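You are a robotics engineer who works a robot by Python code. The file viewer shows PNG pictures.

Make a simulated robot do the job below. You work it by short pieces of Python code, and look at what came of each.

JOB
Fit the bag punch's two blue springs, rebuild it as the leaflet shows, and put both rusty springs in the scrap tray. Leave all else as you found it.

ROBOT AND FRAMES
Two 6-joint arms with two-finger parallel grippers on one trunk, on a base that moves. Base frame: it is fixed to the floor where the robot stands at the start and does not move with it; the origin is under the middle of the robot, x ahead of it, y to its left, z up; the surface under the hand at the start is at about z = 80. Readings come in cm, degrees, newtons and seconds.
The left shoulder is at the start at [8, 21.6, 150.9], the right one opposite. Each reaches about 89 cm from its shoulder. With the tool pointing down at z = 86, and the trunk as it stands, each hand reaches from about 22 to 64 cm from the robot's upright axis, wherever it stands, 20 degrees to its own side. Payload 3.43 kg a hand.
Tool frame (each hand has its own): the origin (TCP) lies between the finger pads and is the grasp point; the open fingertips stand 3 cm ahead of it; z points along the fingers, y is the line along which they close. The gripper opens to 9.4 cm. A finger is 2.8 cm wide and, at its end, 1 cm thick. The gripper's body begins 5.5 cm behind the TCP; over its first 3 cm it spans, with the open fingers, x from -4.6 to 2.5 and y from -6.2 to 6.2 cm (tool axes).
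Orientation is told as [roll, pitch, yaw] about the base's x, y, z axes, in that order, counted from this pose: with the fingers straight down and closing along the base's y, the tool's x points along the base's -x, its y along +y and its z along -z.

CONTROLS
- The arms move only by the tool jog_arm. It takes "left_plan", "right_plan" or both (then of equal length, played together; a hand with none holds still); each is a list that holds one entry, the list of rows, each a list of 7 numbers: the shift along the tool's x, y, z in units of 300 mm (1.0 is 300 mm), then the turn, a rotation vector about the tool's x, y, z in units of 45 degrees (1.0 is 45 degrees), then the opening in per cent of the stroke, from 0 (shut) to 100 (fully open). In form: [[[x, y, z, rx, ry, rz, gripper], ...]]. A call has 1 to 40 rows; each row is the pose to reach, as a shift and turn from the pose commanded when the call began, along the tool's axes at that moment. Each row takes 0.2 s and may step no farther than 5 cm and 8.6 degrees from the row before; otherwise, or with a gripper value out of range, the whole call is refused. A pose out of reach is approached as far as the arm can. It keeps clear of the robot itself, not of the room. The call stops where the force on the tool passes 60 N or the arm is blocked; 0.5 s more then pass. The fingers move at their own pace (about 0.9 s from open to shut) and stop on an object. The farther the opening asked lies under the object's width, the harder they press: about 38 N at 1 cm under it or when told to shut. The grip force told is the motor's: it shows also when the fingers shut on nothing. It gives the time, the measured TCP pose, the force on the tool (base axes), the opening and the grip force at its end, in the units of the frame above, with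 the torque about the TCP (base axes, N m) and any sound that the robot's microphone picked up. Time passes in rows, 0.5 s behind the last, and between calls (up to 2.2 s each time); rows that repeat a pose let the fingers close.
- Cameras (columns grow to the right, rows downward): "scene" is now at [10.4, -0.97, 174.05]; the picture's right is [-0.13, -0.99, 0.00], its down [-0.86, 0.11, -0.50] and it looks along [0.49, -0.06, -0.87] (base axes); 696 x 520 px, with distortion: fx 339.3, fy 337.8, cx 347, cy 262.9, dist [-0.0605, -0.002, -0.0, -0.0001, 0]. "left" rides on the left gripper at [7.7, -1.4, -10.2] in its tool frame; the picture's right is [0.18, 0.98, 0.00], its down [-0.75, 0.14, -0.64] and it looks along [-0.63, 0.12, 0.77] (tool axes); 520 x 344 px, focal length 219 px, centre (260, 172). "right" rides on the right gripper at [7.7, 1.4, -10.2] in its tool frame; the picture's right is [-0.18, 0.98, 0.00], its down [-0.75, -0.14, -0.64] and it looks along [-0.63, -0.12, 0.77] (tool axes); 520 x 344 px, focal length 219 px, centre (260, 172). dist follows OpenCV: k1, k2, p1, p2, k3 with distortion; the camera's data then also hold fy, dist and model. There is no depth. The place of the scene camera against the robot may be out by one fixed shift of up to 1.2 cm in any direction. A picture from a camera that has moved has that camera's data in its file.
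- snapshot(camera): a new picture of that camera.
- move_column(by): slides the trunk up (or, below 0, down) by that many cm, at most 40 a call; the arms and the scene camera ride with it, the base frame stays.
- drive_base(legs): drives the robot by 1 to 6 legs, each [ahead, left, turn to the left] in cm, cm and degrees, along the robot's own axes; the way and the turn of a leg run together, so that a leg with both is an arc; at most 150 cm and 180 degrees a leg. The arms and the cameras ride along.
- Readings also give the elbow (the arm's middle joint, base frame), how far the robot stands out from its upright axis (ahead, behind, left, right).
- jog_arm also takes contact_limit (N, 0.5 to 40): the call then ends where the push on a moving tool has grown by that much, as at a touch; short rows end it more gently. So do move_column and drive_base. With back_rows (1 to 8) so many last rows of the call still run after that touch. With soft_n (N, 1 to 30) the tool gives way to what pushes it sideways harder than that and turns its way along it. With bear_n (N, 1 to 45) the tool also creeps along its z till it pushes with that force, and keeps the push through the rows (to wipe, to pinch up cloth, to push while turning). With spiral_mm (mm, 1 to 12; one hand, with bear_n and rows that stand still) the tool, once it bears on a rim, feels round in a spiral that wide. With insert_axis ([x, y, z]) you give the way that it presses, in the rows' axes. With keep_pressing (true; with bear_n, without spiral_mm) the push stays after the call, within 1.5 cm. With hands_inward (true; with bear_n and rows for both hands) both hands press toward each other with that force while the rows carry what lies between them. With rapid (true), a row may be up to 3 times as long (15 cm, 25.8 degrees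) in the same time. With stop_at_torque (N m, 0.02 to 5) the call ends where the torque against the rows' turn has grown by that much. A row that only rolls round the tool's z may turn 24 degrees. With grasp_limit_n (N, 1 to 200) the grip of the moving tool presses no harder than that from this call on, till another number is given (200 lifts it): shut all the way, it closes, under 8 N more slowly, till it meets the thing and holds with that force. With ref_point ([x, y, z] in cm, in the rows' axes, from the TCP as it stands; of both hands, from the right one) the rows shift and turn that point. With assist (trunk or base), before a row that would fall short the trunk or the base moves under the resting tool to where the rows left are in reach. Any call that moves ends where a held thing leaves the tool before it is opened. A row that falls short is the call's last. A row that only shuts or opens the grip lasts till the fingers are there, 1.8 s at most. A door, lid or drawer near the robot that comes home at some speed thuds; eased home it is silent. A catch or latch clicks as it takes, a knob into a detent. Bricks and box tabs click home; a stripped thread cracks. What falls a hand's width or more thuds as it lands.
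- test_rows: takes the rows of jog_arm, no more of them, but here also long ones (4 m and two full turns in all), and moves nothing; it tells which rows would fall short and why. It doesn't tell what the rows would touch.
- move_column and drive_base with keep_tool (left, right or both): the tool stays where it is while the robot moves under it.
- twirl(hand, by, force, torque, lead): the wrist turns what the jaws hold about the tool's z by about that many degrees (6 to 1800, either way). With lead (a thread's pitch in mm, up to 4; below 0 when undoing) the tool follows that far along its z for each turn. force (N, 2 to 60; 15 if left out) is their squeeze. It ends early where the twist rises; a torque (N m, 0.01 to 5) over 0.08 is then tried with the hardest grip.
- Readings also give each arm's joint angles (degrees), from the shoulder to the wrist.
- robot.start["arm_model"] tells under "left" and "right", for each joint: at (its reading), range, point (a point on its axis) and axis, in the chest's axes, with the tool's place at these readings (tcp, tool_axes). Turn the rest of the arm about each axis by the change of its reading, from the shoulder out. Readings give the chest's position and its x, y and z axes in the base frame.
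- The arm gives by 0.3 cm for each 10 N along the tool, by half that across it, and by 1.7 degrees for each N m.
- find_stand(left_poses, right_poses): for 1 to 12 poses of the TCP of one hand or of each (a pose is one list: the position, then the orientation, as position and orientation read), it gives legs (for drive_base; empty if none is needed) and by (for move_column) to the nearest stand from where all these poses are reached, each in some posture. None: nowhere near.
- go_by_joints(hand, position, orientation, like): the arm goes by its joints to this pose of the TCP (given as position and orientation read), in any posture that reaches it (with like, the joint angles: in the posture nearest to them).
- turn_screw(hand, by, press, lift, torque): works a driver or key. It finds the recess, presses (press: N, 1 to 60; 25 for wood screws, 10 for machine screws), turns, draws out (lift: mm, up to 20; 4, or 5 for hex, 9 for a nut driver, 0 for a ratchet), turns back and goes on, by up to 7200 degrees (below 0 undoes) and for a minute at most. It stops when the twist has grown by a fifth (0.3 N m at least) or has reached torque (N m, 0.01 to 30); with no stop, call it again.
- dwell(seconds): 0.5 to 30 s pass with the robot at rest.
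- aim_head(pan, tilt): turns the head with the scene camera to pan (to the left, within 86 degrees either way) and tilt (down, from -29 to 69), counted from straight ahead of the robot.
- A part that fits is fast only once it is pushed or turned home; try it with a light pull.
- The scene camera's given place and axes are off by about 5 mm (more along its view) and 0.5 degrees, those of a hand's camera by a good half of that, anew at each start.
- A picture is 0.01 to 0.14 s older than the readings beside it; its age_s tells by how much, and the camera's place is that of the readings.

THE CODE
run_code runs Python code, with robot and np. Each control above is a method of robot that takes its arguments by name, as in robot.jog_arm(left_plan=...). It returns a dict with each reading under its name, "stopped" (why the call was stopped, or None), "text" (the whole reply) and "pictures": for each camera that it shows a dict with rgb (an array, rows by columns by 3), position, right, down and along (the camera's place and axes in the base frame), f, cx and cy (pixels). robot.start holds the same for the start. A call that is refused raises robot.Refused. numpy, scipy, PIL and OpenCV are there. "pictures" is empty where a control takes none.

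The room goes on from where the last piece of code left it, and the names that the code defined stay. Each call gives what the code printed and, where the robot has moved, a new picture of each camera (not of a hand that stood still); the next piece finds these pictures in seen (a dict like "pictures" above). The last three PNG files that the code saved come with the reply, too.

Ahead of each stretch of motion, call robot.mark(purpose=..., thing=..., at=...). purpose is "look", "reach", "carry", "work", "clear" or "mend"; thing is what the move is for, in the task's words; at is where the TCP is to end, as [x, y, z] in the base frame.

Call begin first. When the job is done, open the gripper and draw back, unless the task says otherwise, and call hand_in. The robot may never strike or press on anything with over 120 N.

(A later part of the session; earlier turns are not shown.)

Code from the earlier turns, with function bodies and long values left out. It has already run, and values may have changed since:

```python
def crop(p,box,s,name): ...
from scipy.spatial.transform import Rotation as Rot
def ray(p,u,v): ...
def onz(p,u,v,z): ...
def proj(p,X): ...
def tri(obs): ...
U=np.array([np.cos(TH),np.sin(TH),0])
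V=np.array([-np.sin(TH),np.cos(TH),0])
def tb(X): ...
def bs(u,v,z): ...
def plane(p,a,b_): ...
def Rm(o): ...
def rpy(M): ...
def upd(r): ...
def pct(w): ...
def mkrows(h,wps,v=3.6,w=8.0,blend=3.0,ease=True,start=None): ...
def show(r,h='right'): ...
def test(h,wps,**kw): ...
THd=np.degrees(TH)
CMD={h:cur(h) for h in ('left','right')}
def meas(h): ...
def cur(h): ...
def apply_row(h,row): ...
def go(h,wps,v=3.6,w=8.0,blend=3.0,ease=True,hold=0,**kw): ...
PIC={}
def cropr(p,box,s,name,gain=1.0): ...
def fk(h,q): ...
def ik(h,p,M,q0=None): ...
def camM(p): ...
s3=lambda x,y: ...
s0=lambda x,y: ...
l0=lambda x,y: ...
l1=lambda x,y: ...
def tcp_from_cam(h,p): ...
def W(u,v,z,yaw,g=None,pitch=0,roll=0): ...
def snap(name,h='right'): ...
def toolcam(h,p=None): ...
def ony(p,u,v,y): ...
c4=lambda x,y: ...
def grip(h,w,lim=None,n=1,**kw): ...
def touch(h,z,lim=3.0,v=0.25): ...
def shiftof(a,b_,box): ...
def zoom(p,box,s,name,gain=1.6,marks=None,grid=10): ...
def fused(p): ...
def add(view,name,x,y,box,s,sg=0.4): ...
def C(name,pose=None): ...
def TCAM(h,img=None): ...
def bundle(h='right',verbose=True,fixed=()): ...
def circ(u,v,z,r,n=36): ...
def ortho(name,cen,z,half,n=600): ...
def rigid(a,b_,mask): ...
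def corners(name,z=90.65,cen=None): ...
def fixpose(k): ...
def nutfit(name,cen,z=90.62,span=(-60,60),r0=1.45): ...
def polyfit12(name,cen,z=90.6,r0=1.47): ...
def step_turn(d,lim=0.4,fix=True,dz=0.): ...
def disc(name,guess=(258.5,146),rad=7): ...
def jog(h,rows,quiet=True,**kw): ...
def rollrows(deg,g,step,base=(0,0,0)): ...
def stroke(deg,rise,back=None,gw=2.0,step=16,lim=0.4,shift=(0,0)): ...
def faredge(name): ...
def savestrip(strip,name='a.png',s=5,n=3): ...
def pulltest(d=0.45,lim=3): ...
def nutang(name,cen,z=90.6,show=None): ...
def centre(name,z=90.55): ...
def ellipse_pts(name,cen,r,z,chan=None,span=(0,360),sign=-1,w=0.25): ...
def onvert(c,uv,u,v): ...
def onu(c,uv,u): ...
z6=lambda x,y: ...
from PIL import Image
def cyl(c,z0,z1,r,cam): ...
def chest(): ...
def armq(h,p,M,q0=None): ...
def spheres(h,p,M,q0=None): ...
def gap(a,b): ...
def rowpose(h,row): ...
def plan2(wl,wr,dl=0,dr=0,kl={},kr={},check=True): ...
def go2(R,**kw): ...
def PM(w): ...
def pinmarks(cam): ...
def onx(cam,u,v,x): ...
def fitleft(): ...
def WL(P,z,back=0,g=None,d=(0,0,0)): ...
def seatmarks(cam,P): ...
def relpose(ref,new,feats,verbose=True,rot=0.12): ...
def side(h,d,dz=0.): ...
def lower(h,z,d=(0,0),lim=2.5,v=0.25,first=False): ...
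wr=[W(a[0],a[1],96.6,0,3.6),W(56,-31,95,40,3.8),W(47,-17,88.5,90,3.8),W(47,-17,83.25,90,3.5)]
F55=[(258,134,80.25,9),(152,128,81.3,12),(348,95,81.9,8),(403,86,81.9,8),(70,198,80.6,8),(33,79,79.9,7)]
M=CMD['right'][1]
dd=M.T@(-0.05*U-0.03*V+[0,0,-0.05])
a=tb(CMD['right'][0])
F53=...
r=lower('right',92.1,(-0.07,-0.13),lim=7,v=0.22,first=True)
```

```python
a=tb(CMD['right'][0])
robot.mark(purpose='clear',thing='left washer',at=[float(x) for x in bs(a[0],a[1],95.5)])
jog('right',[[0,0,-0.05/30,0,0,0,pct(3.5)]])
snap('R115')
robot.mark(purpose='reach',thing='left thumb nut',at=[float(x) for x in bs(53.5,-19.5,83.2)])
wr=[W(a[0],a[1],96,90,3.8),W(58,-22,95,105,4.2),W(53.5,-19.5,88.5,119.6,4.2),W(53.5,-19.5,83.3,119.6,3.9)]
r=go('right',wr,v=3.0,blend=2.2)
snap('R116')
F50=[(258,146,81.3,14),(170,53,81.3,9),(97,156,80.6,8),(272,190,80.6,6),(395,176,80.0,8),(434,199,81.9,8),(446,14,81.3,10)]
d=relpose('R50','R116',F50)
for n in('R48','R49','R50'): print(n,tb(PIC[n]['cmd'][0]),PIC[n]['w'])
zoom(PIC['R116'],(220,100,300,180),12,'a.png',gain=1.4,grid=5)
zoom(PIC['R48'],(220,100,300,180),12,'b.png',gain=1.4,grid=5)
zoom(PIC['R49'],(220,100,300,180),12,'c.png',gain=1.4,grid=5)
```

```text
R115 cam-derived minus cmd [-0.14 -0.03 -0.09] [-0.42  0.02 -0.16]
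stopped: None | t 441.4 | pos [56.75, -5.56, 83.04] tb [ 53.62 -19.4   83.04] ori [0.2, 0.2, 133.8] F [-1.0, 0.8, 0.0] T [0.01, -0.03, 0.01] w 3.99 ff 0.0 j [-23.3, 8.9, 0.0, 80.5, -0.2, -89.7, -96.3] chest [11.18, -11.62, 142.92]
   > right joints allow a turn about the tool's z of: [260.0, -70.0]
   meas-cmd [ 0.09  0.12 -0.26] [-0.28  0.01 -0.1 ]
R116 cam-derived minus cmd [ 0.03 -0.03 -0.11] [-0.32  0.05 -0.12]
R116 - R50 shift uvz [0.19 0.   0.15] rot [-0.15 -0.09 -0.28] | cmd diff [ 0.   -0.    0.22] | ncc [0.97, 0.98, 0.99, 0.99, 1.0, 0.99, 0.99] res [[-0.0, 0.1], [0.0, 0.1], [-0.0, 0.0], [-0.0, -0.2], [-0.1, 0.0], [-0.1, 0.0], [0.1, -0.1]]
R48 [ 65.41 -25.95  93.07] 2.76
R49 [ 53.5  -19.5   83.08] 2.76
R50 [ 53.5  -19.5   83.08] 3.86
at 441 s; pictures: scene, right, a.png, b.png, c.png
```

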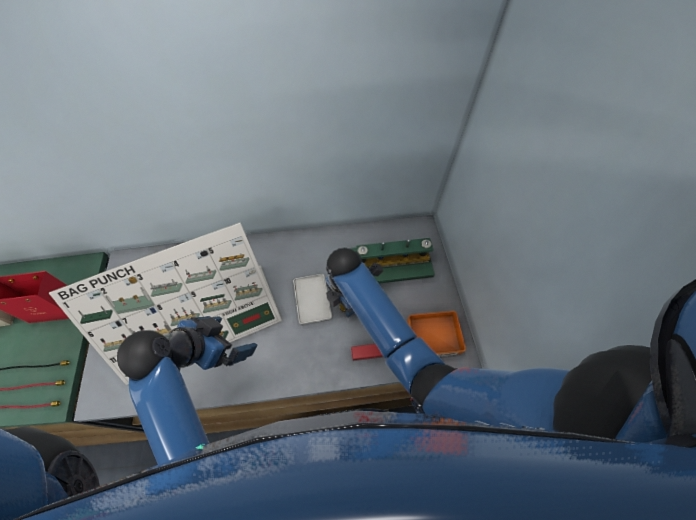

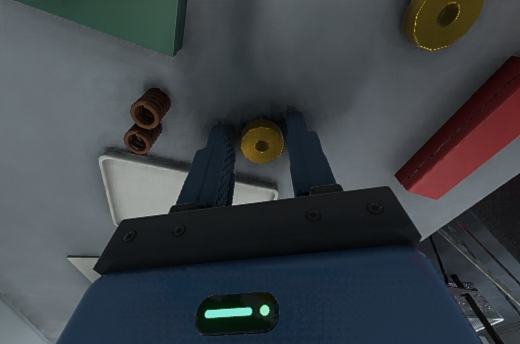

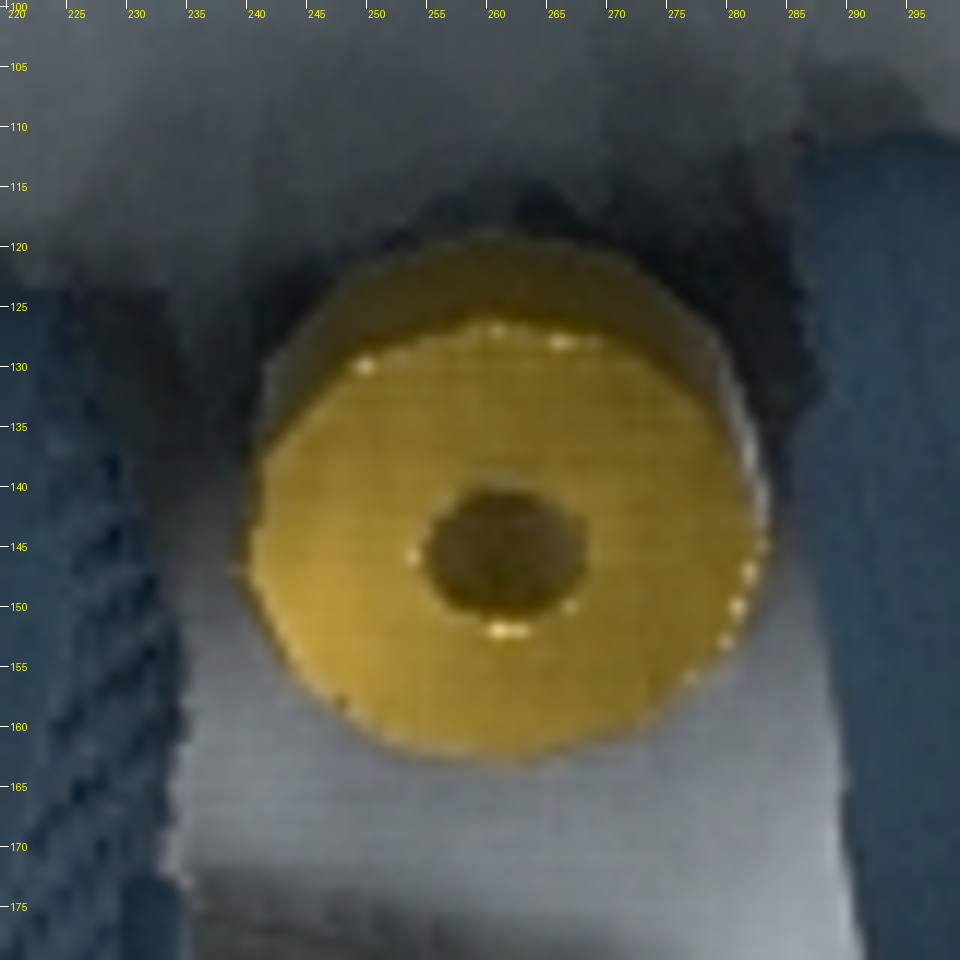

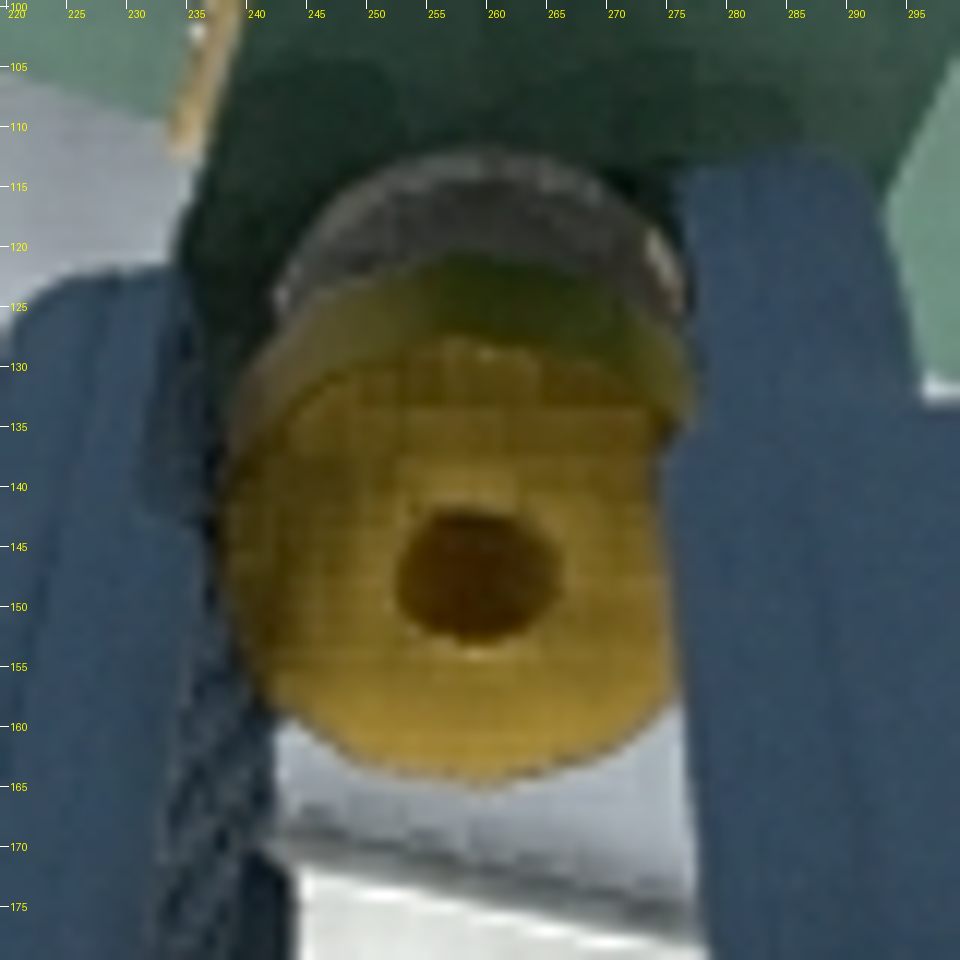

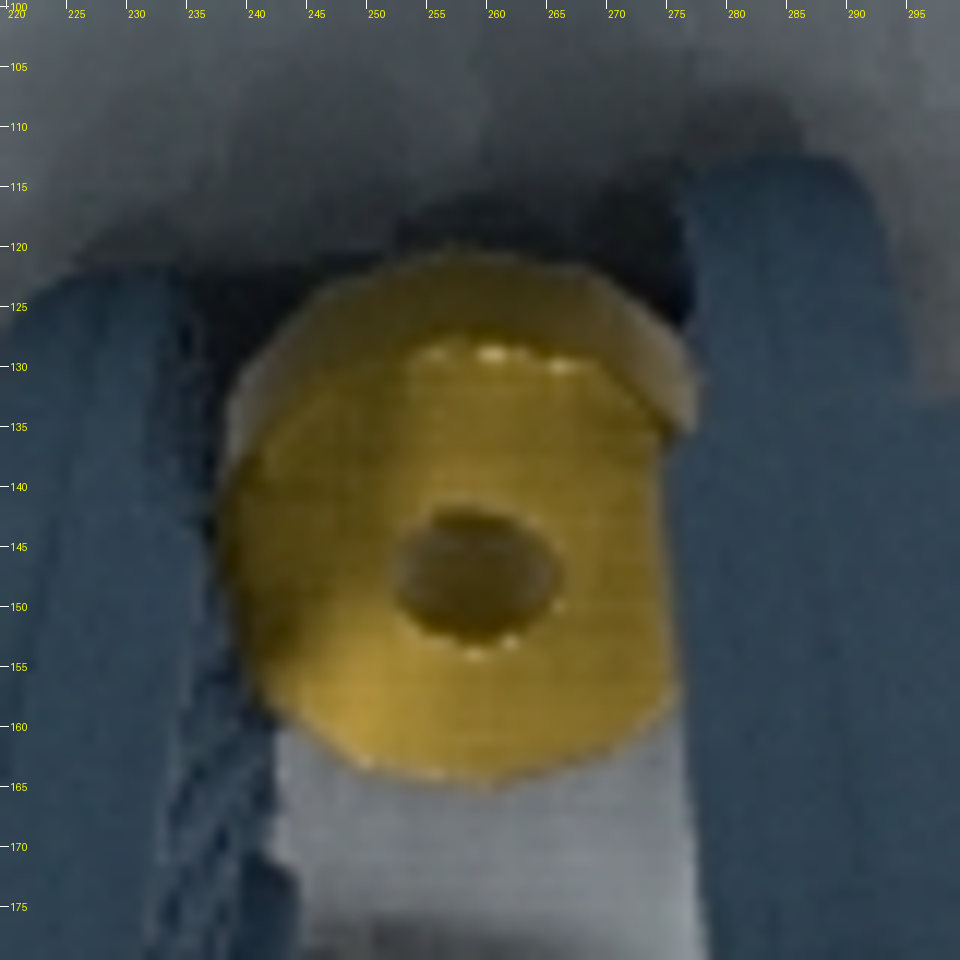

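```python
dd=np.array([-0.10,0.18,0.12])
r=jog('right',[[*(dd/30),0,0,0,pct(3.6)],[*(dd/30),0,0,0,pct(2.1)]],quiet=False);snap('R117')
assert 2.6<r['right_grip_width']<2.95
d=relpose('R50','R117',F50)
a=tb(CMD['right'][0])
robot.mark(purpose='carry',thing='left thumb nut, onto the left stud',at=[float(x) for x in bs(65.36,-25.97,93.1)])
r=go('right',[W(a[0],a[1],91.5,119.6),W(59.5,-22.7,96.3,119.6),W(65.33,-25.97,96.6,119.6),W(65.33,-25.97,94.4,119.6)],v=2.8,blend=2.5)
snap('R118')
zoom(PIC['R118'],(0,0,520,260),3,'a.png',gain=1.3,grid=20)
zoom(PIC['R48'],(0,0,520,260),3,'b.png',gain=1.3,grid=20)
zoom(PIC['R118'],(220,100,300,180),12,'c.png',gain=1.4,grid=5)
```

```text
stopped: None | t 442.2 | pos [56.36, -5.75, 82.95] tb [ 53.19 -19.49  82.95] ori [0.2, 0.2, 133.8] F [-0.9, 0.4, 0.5] T [0.0, 0.02, 0.0] w 2.7 ff 23.4 j [-23.3, 8.5, 0.0, 80.8, -0.2, -89.6, -96.2] chest [11.2, -11.61, 142.92]
   > right joints allow a turn about the tool's z of: [260.0, -70.0]
R117 cam-derived minus cmd [-0.12 -0.12 -0.08] [-0.31 -0.08 -0.16]
R117 - R50 shift uvz [-0.05 -0.06  0.  ] rot [-0.1  -0.08 -0.3 ] | cmd diff [-0.21 -0.    0.1 ] | ncc [0.73, 0.98, 0.99, 0.99, 1.0, 1.0, 0.99] res [[-0.3, -0.0], [0.1, 0.0], [-0.0, -0.0], [-0.1, -0.0], [-0.0, 0.0], [-0.0, 0.0], [0.0, -0.0]]
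stopped: None | t 444.7 | pos [69.83, -8.98, 94.17] tb [ 65.45 -25.95  94.17] ori [0.3, 0.2, 133.8] F [-0.5, 0.2, -0.6] T [-0.01, 0.03, 0.01] w 2.7 ff 22.9 j [-11.2, 24.9, 0.0, 77.5, -0.3, -102.6, -108.5] chest [11.19, -11.62, 142.92]
   > right joints allow a turn about the tool's z of: [280.0, -60.0]
   meas-cmd [ 0.11  0.05 -0.23] [-0.35  0.08 -0.1 ]
R118 cam-derived minus cmd [-0.13  0.03 -0.01] [-0.4  -0.   -0.03]
at 445 s; pictures: scene, right, a.png, b.png, c.png
```

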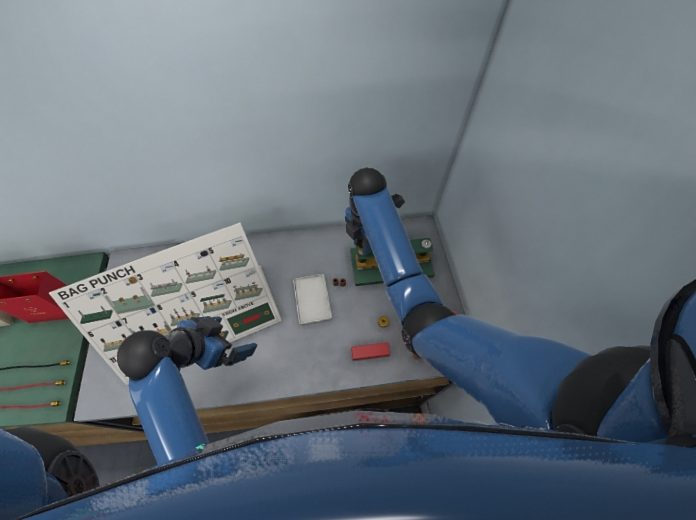

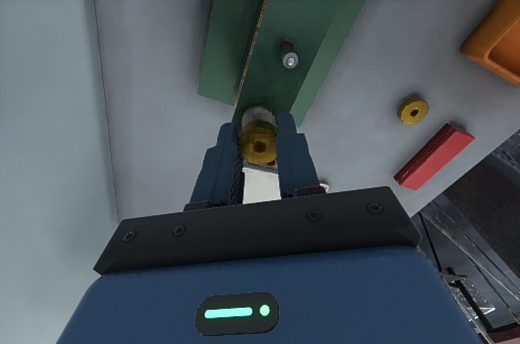

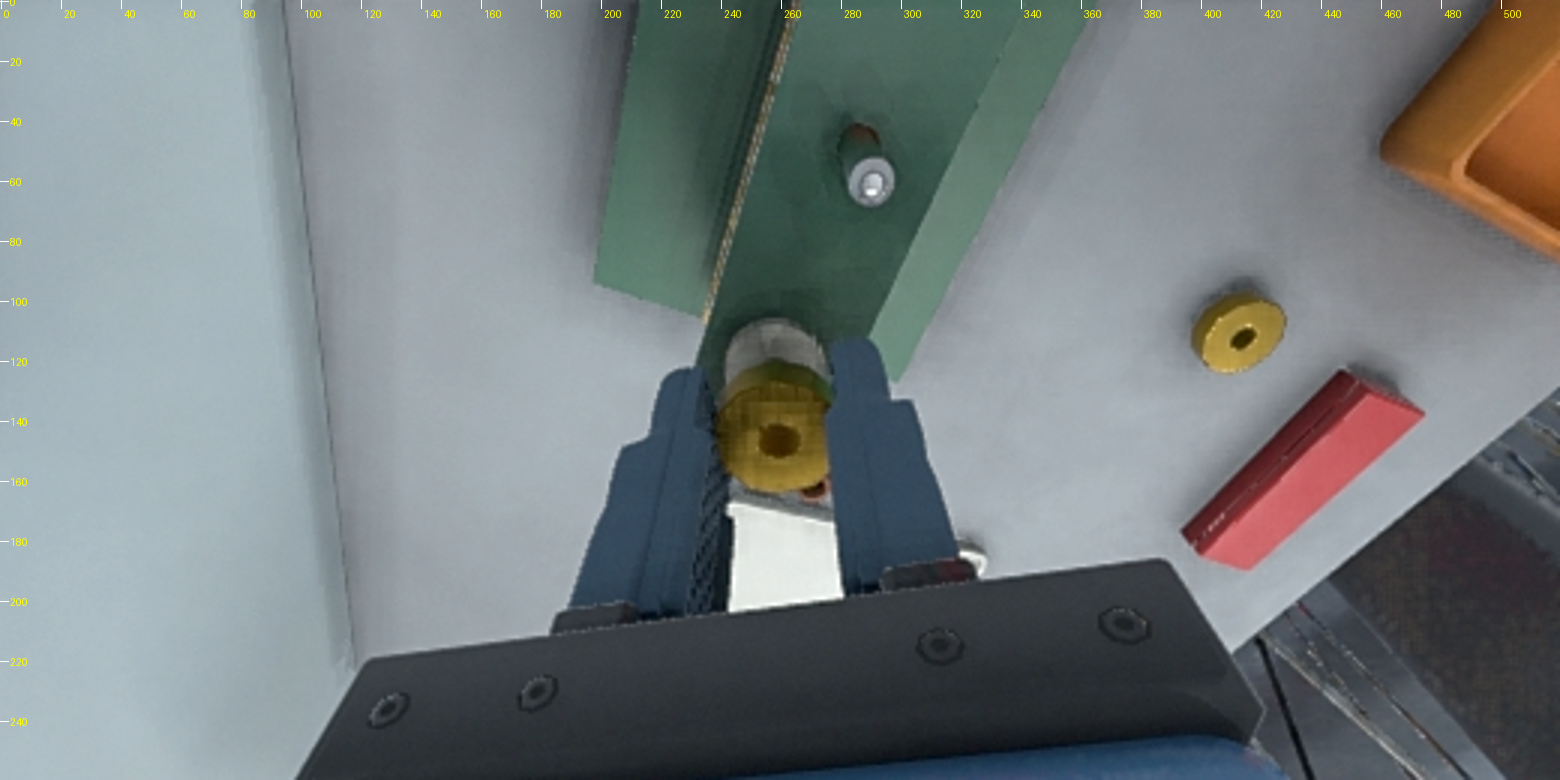

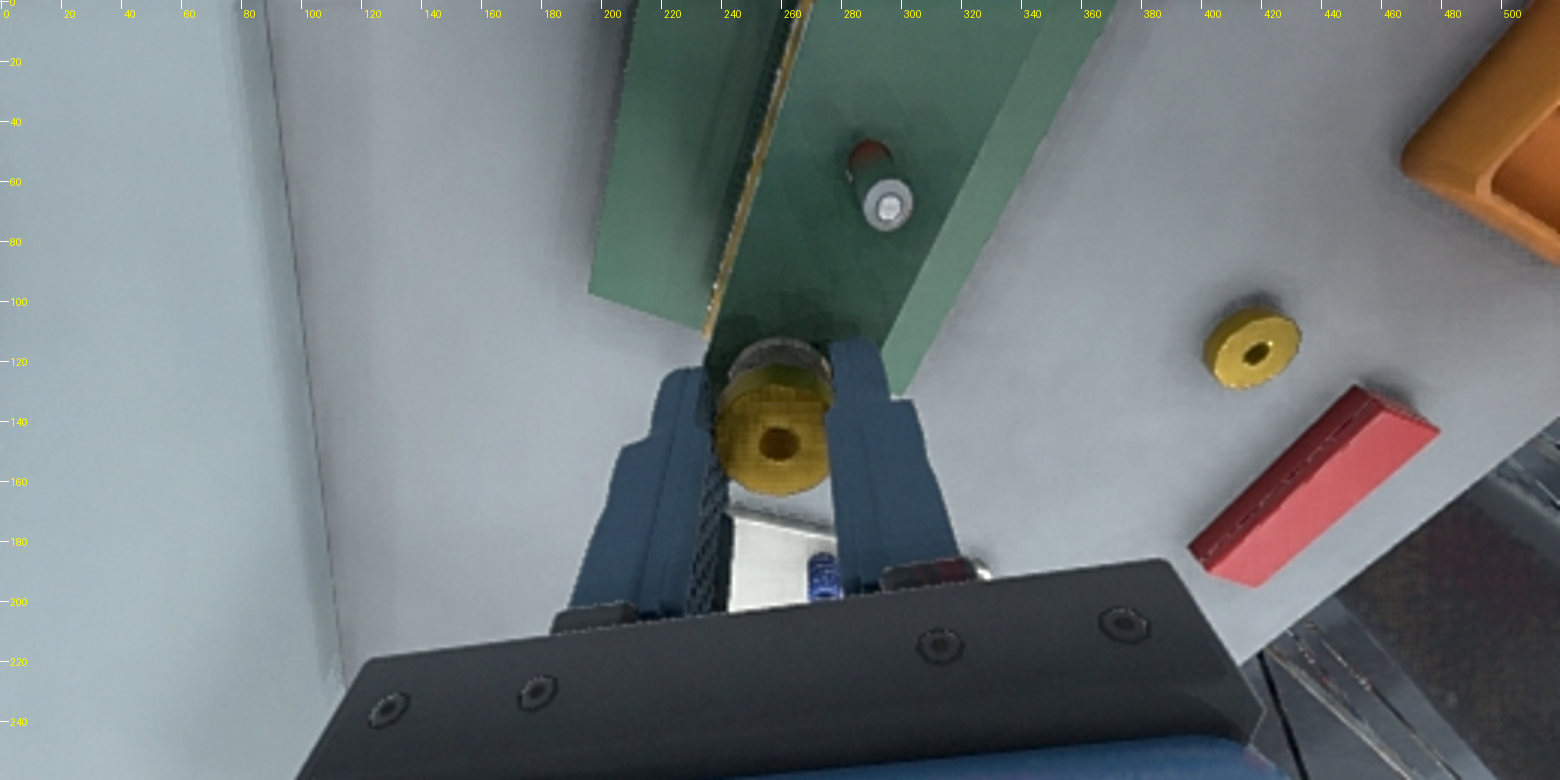

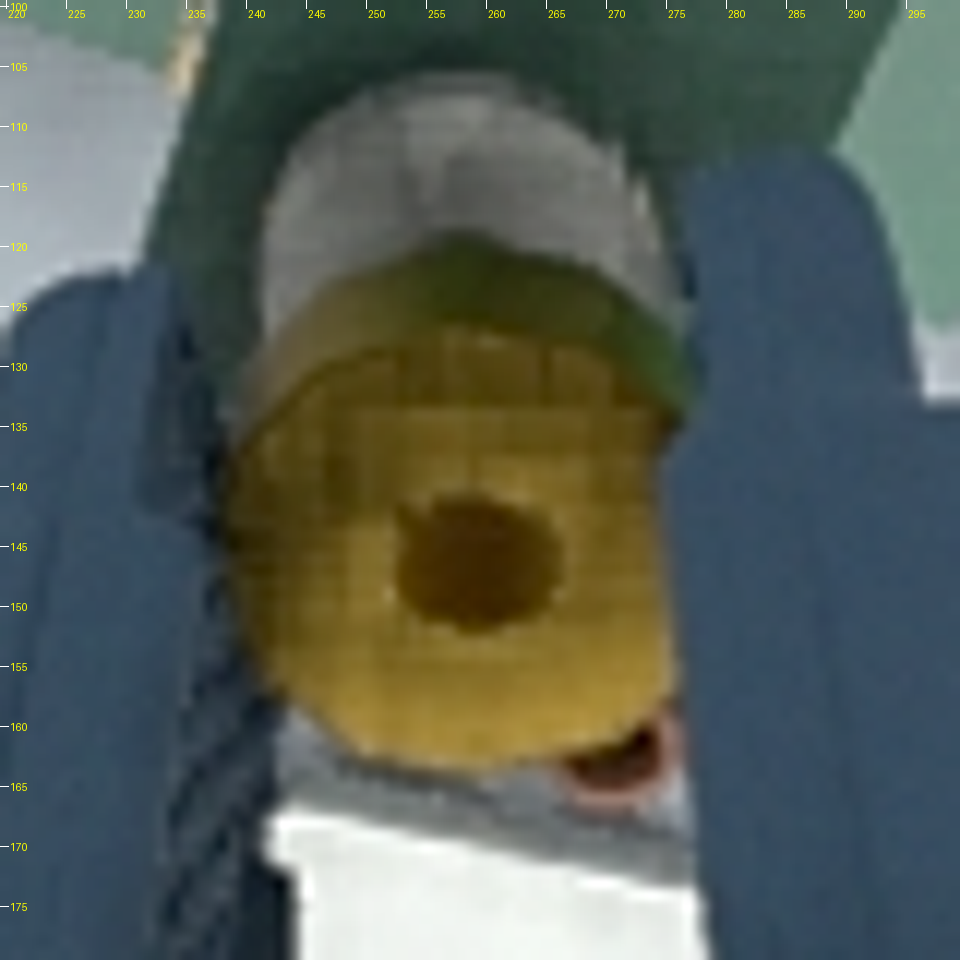

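```python
F48=[(296,68,91.85,11),(197,96,81.5,8),(417,116,81.3,12),(469,54,80.5,9),(478,143,81.9,8),(397,182,80.0,8),(290,50,88.95,6),(235,111,84.3,5)]
d=relpose('R48','R118',F48)
for n in('R46','R470','R472','R473','R474'): d=relpose('R48',n,F48)
zoom(PIC['R46'],(220,100,300,180),12,'a.png',gain=1.4,grid=5)
zoom(PIC['R474'],(220,100,300,180),12,'b.png',gain=1.4,grid=5)
zoom(PIC['R41'],(220,100,300,180),12,'c.png',gain=1.4,grid=5)
```

```text
R118 - R48 shift uvz [-0.18  0.07  0.92] rot [-0.13 -0.16 -0.35] | cmd diff [-0.08 -0.02  1.33] | ncc [0.99, 0.99, 0.98, 0.99, 0.99, 0.95, 0.96, 0.99] res [[0.2, 0.2], [-0.8, -0.5], [0.0, -0.0], [-0.2, -0.6], [0.0, 0.2], [-0.0, 0.3], [-0.1, 0.2], [0.6, -0.4]]
R46 - R48 shift uvz [-0.01 -0.11 -0.7 ] rot [ 0.16 -0.41 -0.63] | cmd diff [ 0.    0.02 -0.55] | ncc [0.99, 0.99, 0.98, 1.0, 0.99, 0.97, 0.94, 0.99] res [[0.1, 0.0], [-0.2, -0.1], [-0.0, -0.1], [0.0, 0.2], [-0.0, 0.2], [-0.0, -0.3], [-0.2, -0.3], [0.3, 0.7]]
R470 - R48 shift uvz [-0.07 -0.02 -0.6 ] rot [ 0.06 -0.42 -0.32] | cmd diff [ 0.    0.   -0.39] | ncc [0.99, 1.0, 0.98, 0.99, 0.99, 0.99, 0.97, 0.99] res [[-0.0, -0.0], [-0.2, -0.2], [-0.1, -0.0], [-0.1, -0.0], [-0.1, 0.2], [0.2, -0.3], [0.2, -0.0], [0.0, 1.2]]
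R472 - R48 shift uvz [-0.07 -0.02 -0.35] rot [ 0.1  -0.31 -0.37] | cmd diff [ 0.   0.  -0.2] | ncc [0.99, 1.0, 0.99, 0.99, 1.0, 0.98, 0.99, 0.99] res [[0.1, 0.1], [-0.2, -0.3], [-0.1, -0.0], [-0.1, -0.0], [-0.1, 0.2], [0.2, -0.1], [0.1, -0.2], [0.1, 1.2]]
R473 - R48 shift uvz [-0.04 -0.08 -0.24] rot [ 0.06 -0.35 -0.36] | cmd diff [ 0.   0.  -0.1] | ncc [0.98, 1.0, 0.99, 0.99, 0.99, 0.99, 0.97, 1.0] res [[0.0, -0.1], [-0.2, -0.3], [-0.0, 0.0], [-0.0, 0.0], [-0.2, 0.1], [0.3, -0.2], [0.1, -0.0], [-0.0, 1.0]]
R474 - R48 shift uvz [-0.01 -0.03 -0.29] rot [ 0.16 -0.06 -0.24] | cmd diff [0. 0. 0.] | ncc [0.99, 1.0, 0.99, 0.99, 0.99, 0.99, 0.98, 1.0] res [[0.0, -0.0], [-0.0, -0.2], [-0.0, -0.0], [-0.1, -0.0], [-0.1, 0.2], [0.2, -0.3], [0.0, -0.0], [-0.0, 0.5]]
at 445 s; pictures: a.png, b.png, c.png
```

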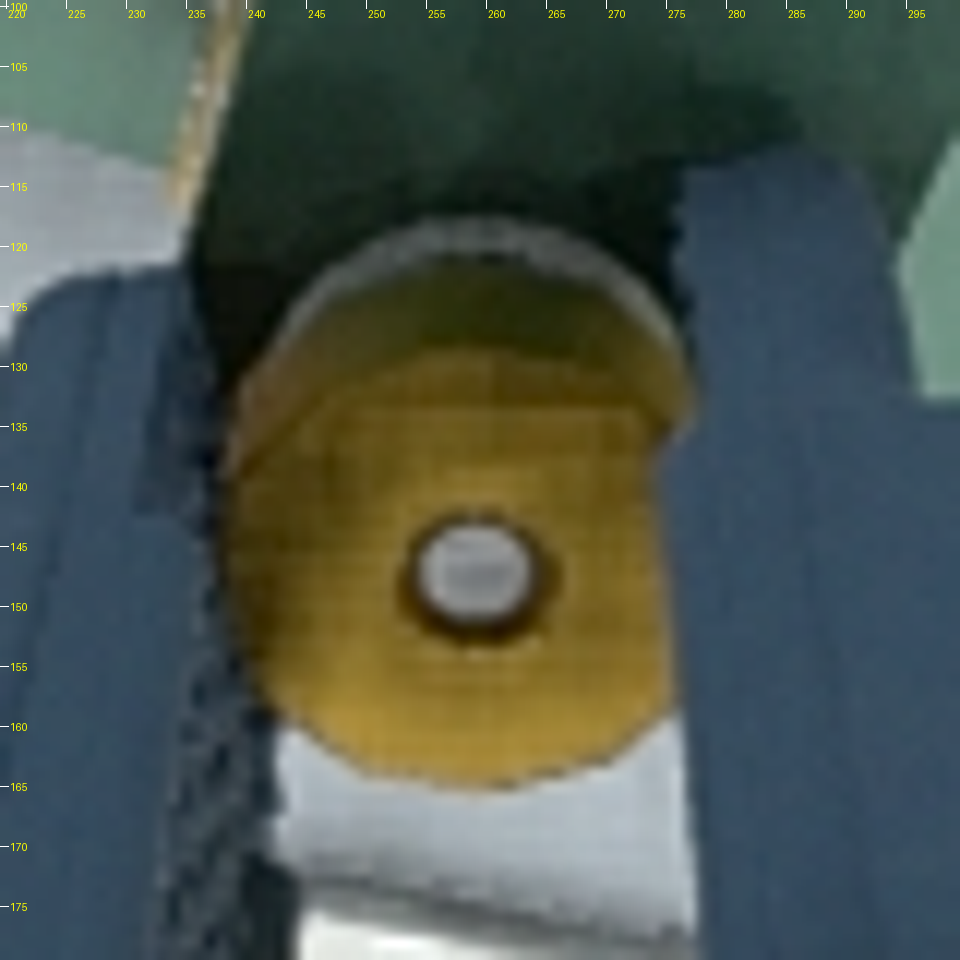

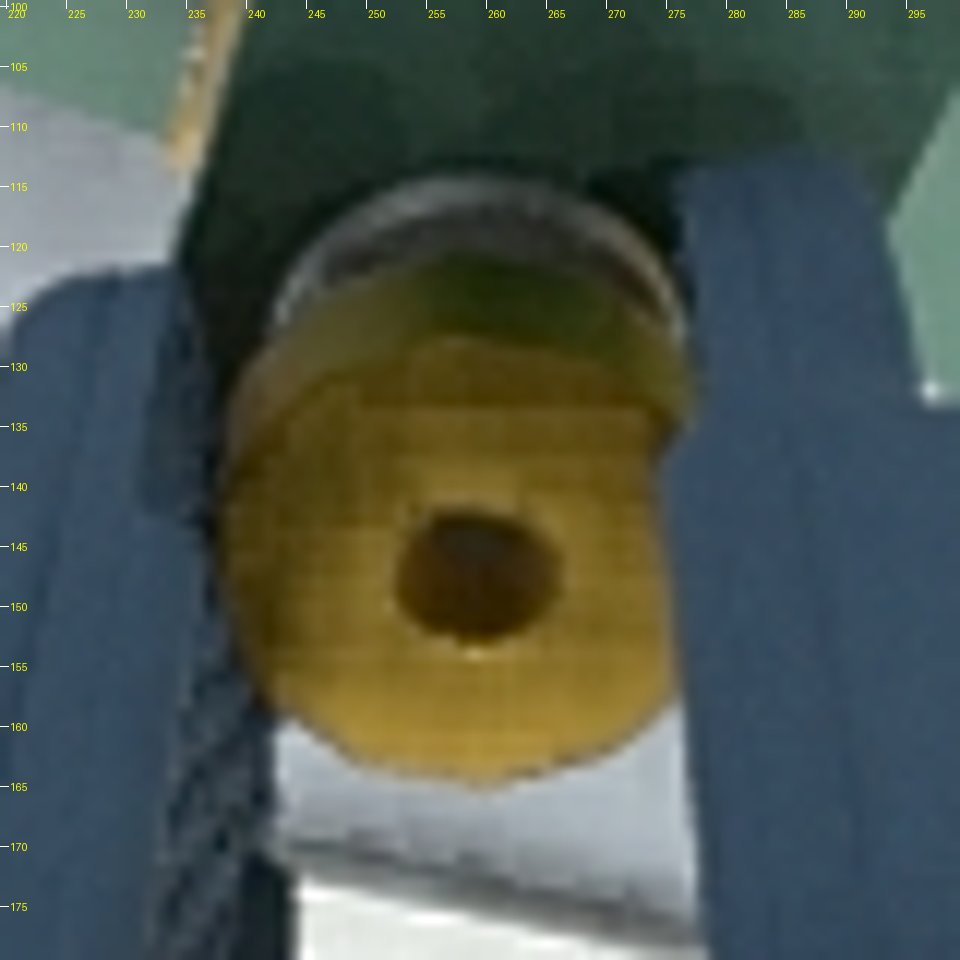

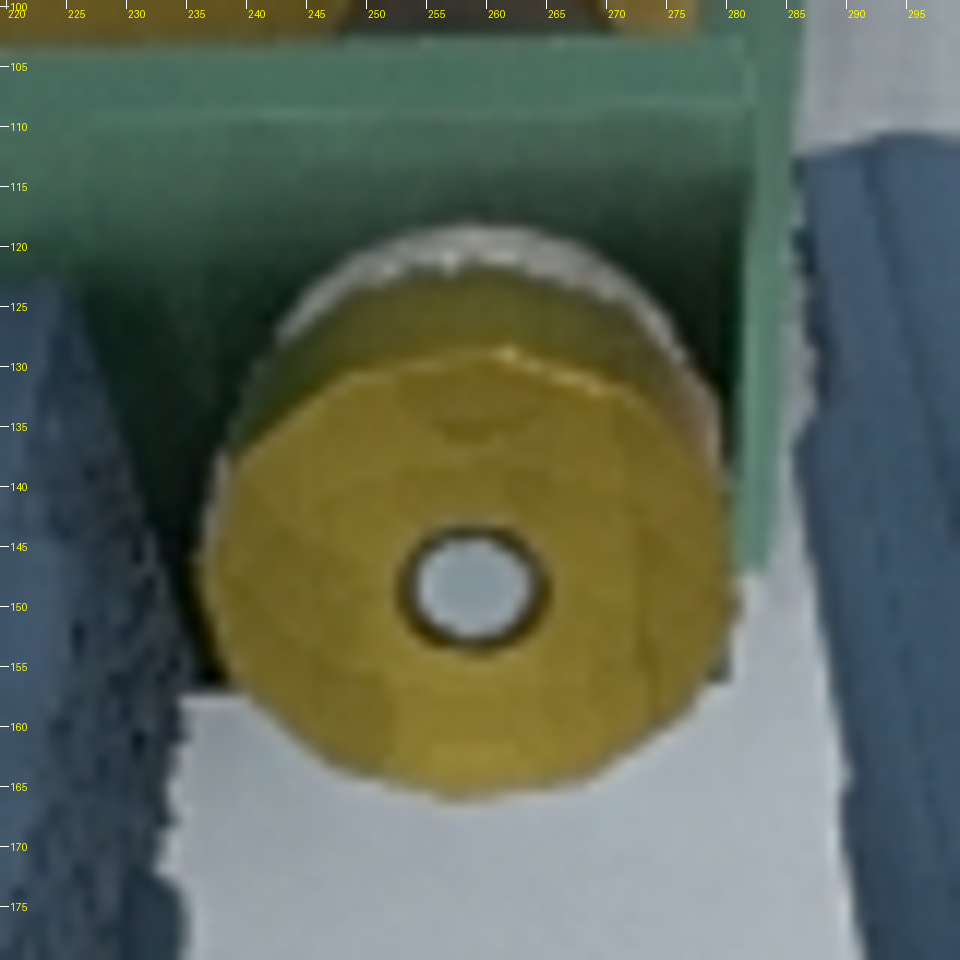

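```python
r=lower('right',92.85,(0.13,-0.11),lim=6,v=0.22,first=True)
snap('R119');d=relpose('R48','R119',F48)
zoom(PIC['R119'],(220,100,300,180),12,'a.png',gain=1.6,grid=5)
```

```text
stopped: stopped in row 9 (right hand): the force on the tool changed | t 447.3 tb [ 65.41 -25.97  93.13] F [-2.5, -0.4, 1.5] T [0.01, 0.04, -0.02] w 2.7 cmd [ 65.46 -26.08  93.21] []
R119 cam-derived minus cmd [-0.15 -0.08 -0.02] [-0.37  0.14 -0.04]
R119 - R48 shift uvz [-0.09 -0.04 -0.15] rot [ 0.01 -0.3  -0.32] | cmd diff [ 0.05 -0.13  0.14] | ncc [0.99, 1.0, 0.99, 0.99, 1.0, 0.99, 0.98, 0.99] res [[0.3, 0.2], [-0.4, -0.6], [-0.1, -0.0], [-0.2, -0.1], [0.0, 0.3], [0.1, -0.0], [-0.2, -0.3], [0.3, 0.6]]
at 447 s; pictures: scene, right, a.png
```

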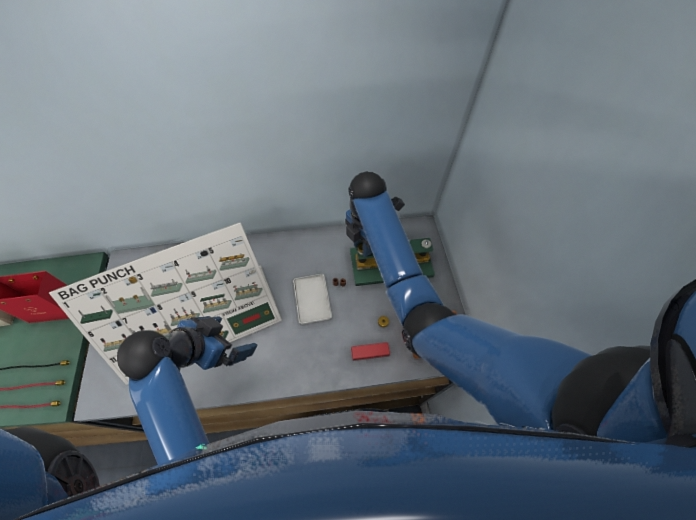

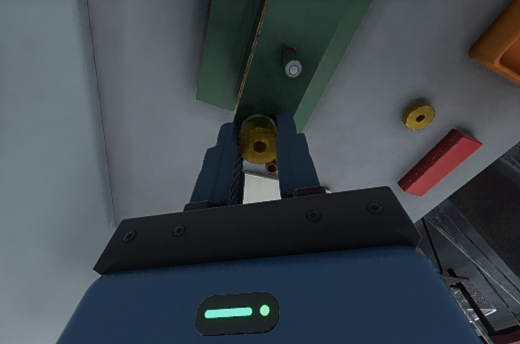

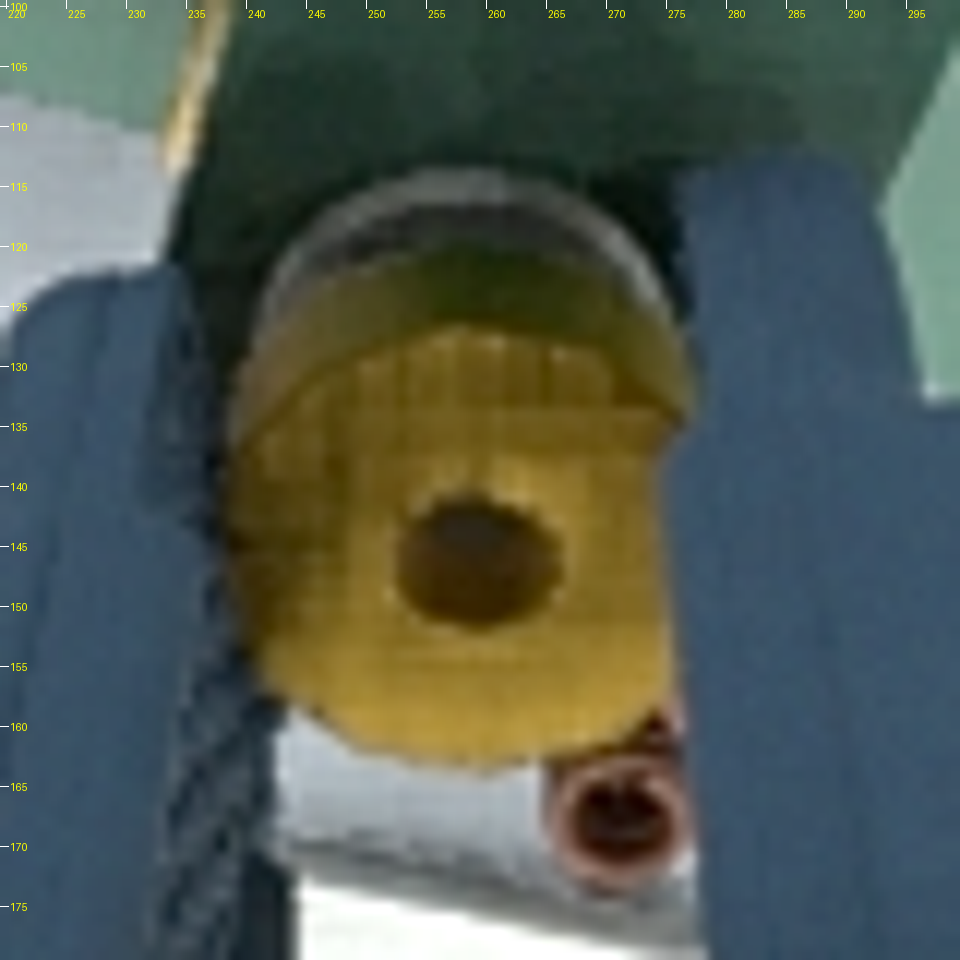

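```python
def yawnow(): return (rpy(CMD['right'][1])[2]-THd+180)%360-180
def turn_cw(deg,gw=2.1,step=20,lim=0.2,press=0.0,lead=0.128,shift=(0,0),regrip=True):
    """grip (if open) and turn clockwise by deg, following the thread's lead"""
    M=CMD['right'][1];b=M.T@(shift[0]*U+shift[1]*V+[0,0,-press])/30;g=pct(gw)
    rr=rollrows(-deg,g,step);rows=([[0,0,0,0,0,0,g]] if regrip else [])+[[b[0],b[1],b[2]+lead*(q[5]*45/360)/30,0,0,q[5],g] for q in rr]
    p0,M0=CMD['right'];r=jog('right',rows,stop_at_torque=lim)
    if r['stopped']:
        Mm=meas('right')[1];rv=Rot.from_matrix(M0.T@Mm).as_rotvec(degrees=True)[2]
        if rv<-10: rv+=360
        apply_row('right',[b[0],b[1],b[2]+lead*rv/360/30,0,0,rv/45]);print('turned',round(rv,1))
    print('t',r['time_s'],'tb',tb(r['right_position']),'cmd',tb(CMD['right'][0]),'yaw',round(yawnow(),1),'F',r['right_ft_force'],'T',r['right_torque'],'w',r['right_grip_width'],'ff',r['right_finger_force'],[l for l in r['text'].split('\n') if 'ound' in l])
    return r
def swing(deg,dz=0.,ow=3.7,shift=(0,0)):
    M=CMD['right'][1];b=tuple(M.T@(shift[0]*U+shift[1]*V+[0,0,dz])/30);g=pct(ow)
    return jog('right',[[0,0,0,0,0,0,g]]+rollrows(deg,g,23.5,b))
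print(yawnow())
robot.mark(purpose='work',thing='left thumb nut, screw it down',at=[float(x) for x in bs(65.41,-26.05,92.6)])
r=turn_cw(274,step=16,lim=0.15,press=0.08,shift=(-0.05,0.0),regrip=False)
snap('R120')
zoom(PIC['R120'],(220,100,300,180),12,'a.png',gain=1.6,grid=5)
```

```text
119.60000000000002
t 451.2 tb [ 65.38 -25.94  92.88] cmd [ 65.41 -26.08  93.03] yaw -154.4 F [-3.4, 2.4, 2.5] T [0.12, 0.07, 0.02] w 2.7 ff 23.2 []
R120 cam-derived minus cmd [ 0.03  0.16 -0.  ] [0.02 0.19 0.07]
at 451 s; pictures: scene, right, a.png
```

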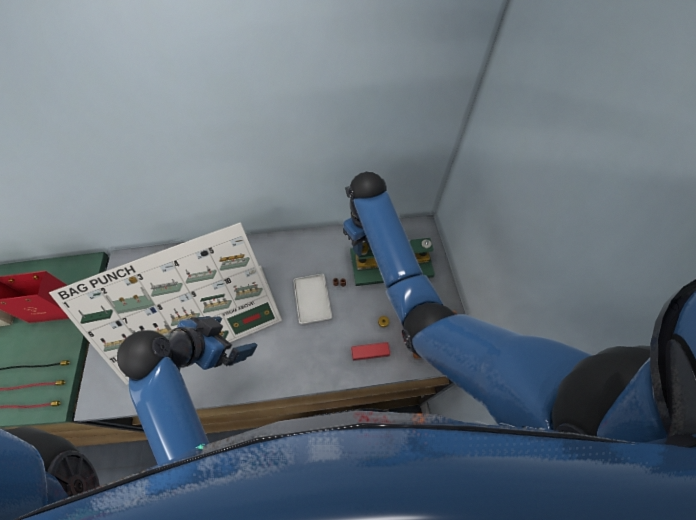

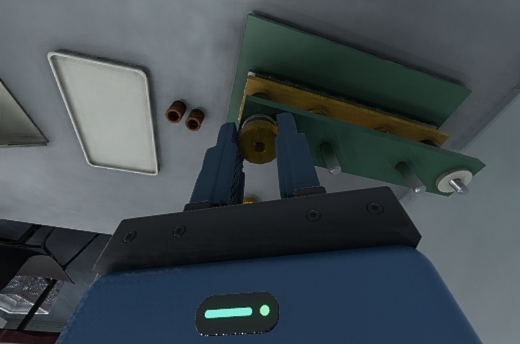

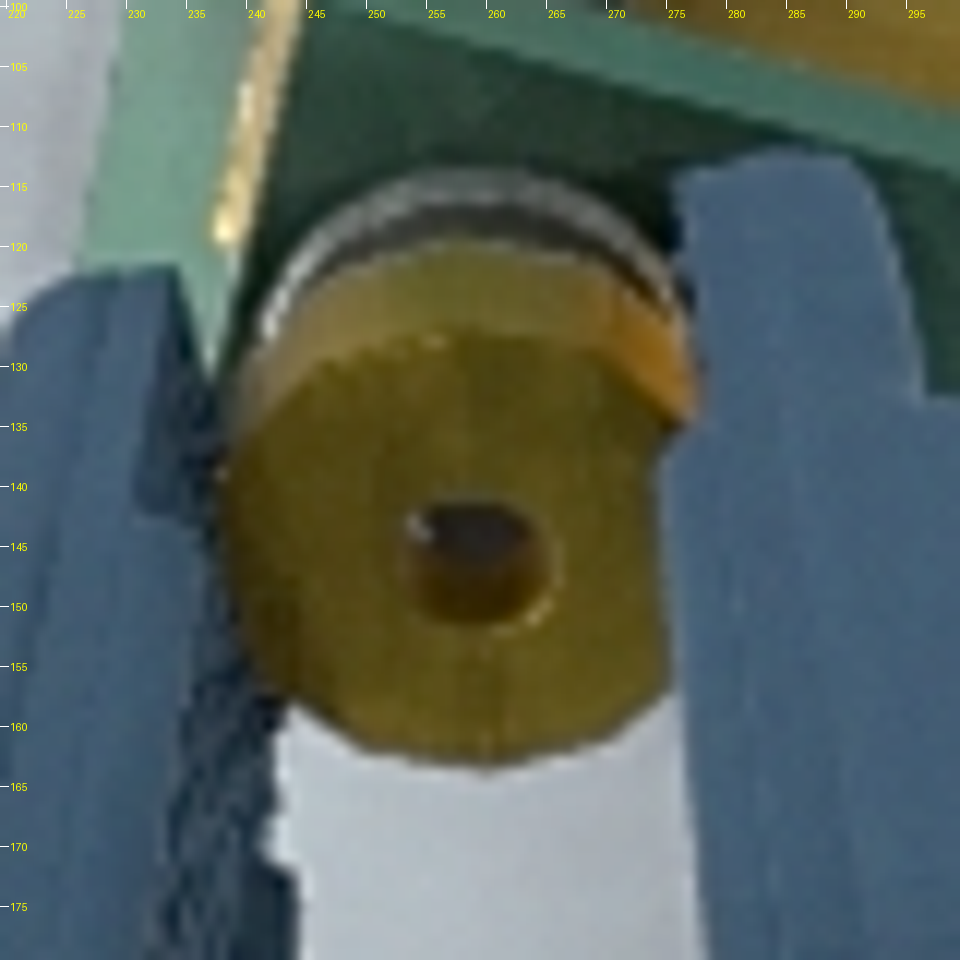

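```python
ims=[]
for k in range(3):
    r=swing(330,dz=0.04 if k==0 else 0,shift=(-0.04,0.06) if k==0 else (0,0))
    assert r['stopped'] is None
    r=turn_cw(330,step=22,lim=0.2)
    snap('R121_%d'%k);ims.append(np.array(Image.fromarray(PIC['R121_%d'%k]['rgb'][105:170,230:290]).resize((480,520),Image.BICUBIC)))
    if r['stopped']: break
Image.fromarray((255*np.clip(np.hstack(ims)/255.*1.6,0,1)**.8).astype(np.uint8)).save('a.png')
```

```text
t 460.4 tb [ 65.37 -25.87  92.74] cmd [ 65.37 -26.02  92.95] yaw -154.4 F [-1.1, 1.5, -0.3] T [0.13, 0.08, 0.03] w 2.87 ff 28.7 []
R121_0 cam-derived minus cmd [-0.02  0.02 -0.24] [-0.17  0.08  0.02]
t 468.9 tb [ 65.34 -26.    92.53] cmd [ 65.37 -26.02  92.84] yaw -154.4 F [-0.4, 1.9, 0.0] T [0.03, 0.12, 0.01] w 2.88 ff 30.6 []
R121_1 cam-derived minus cmd [-0.05  0.06 -0.13] [ 0.12 -0.09 -0.3 ]
t 477.1 tb [ 65.46 -25.88  92.4 ] cmd [ 65.37 -26.02  92.72] yaw -154.4 F [-0.2, 1.5, 0.7] T [0.27, 0.02, -0.01] w 2.73 ff 24.0 []
R121_2 cam-derived minus cmd [ 0.01  0.12 -0.23] [ 0.07  0.09 -0.19]
at 477 s; pictures: scene, right, a.png
```

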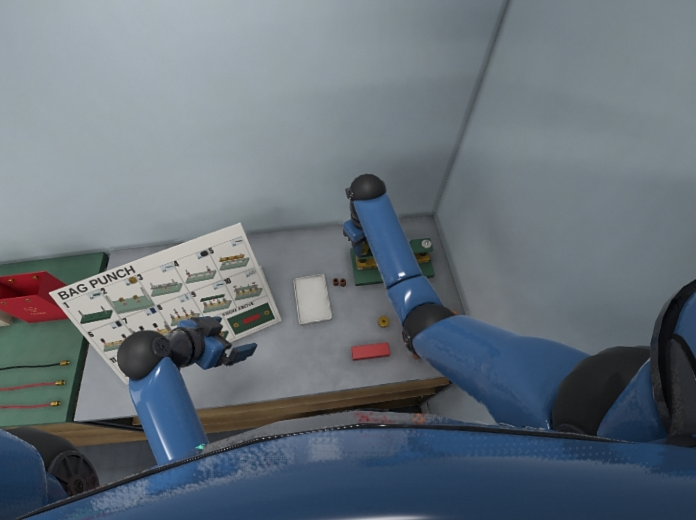

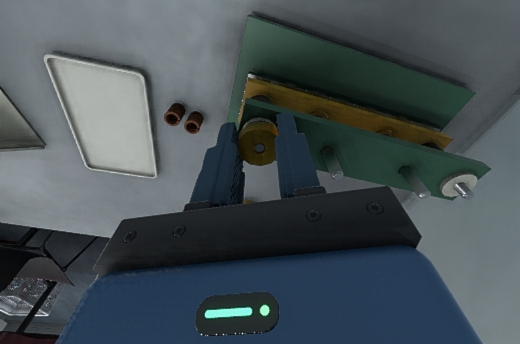

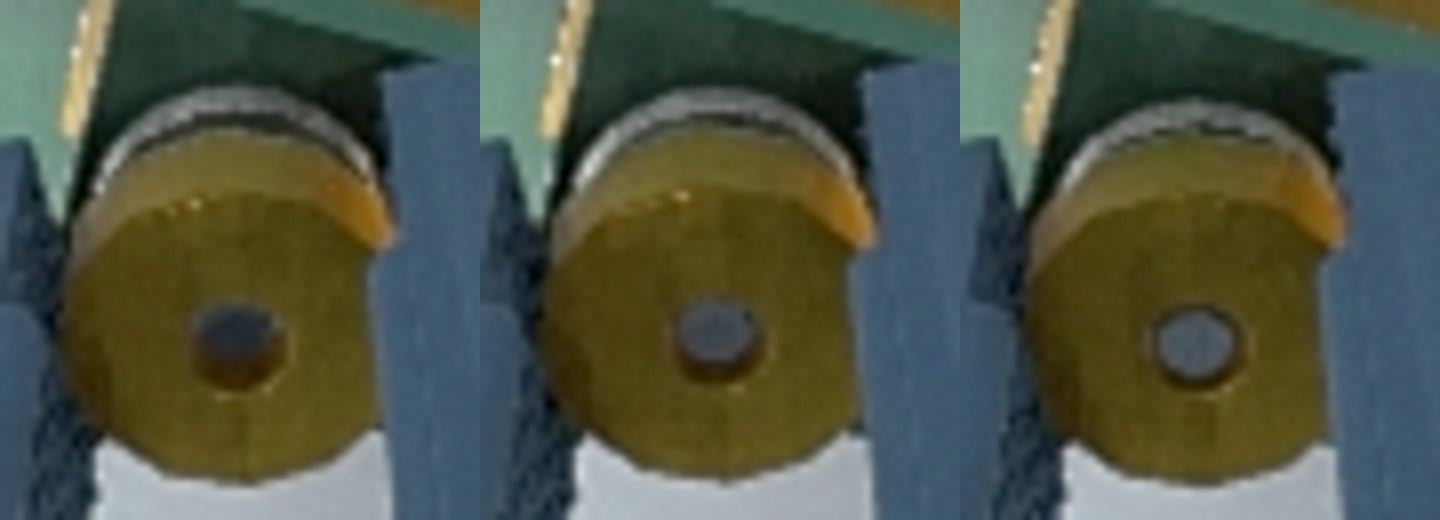

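```python
r=swing(330,dz=0.08,shift=(0,0.02))
r=turn_cw(330,gw=1.8,step=16,lim=0.30)
snap('R122')
zoom(PIC['R122'],(220,100,300,180),12,'a.png',gain=1.6,grid=5)
```

```text
stopped: stopped in row 8 (right hand): the torque grew by the amount asked; the commanded pose is now the measured one | t 485.1 | pos [69.74, -9.04, 92.55] tb [ 65.35 -25.99  92.55] ori [0.2, 0.5, 97.8] F [-1.3, -0.7, 0.0] T [0.05, -0.01, -0.23] w 2.7 ff 33.1 j [-11.0, 24.6, 0.0, 74.9, -0.3, -99.6, -72.6] chest [11.12, -11.52, 142.88]
   > right joints allow a turn about the tool's z of: [240.0, -100.0]
   > stopped in row 8 (right hand): the torque grew by the amount asked; the commanded pose is now the measured one
turned 92.1
t 485.1 tb [ 65.35 -25.99  92.55] cmd [ 65.37 -26.    92.77] yaw 83.5 F [-1.3, -0.7, 0.0] T [0.05, -0.01, -0.23] w 2.7 ff 33.1 []
R122 cam-derived minus cmd [-0.19 -0.12 -0.31] [-0.46  0.04 -0.08]
at 485 s; pictures: scene, right, a.png
```

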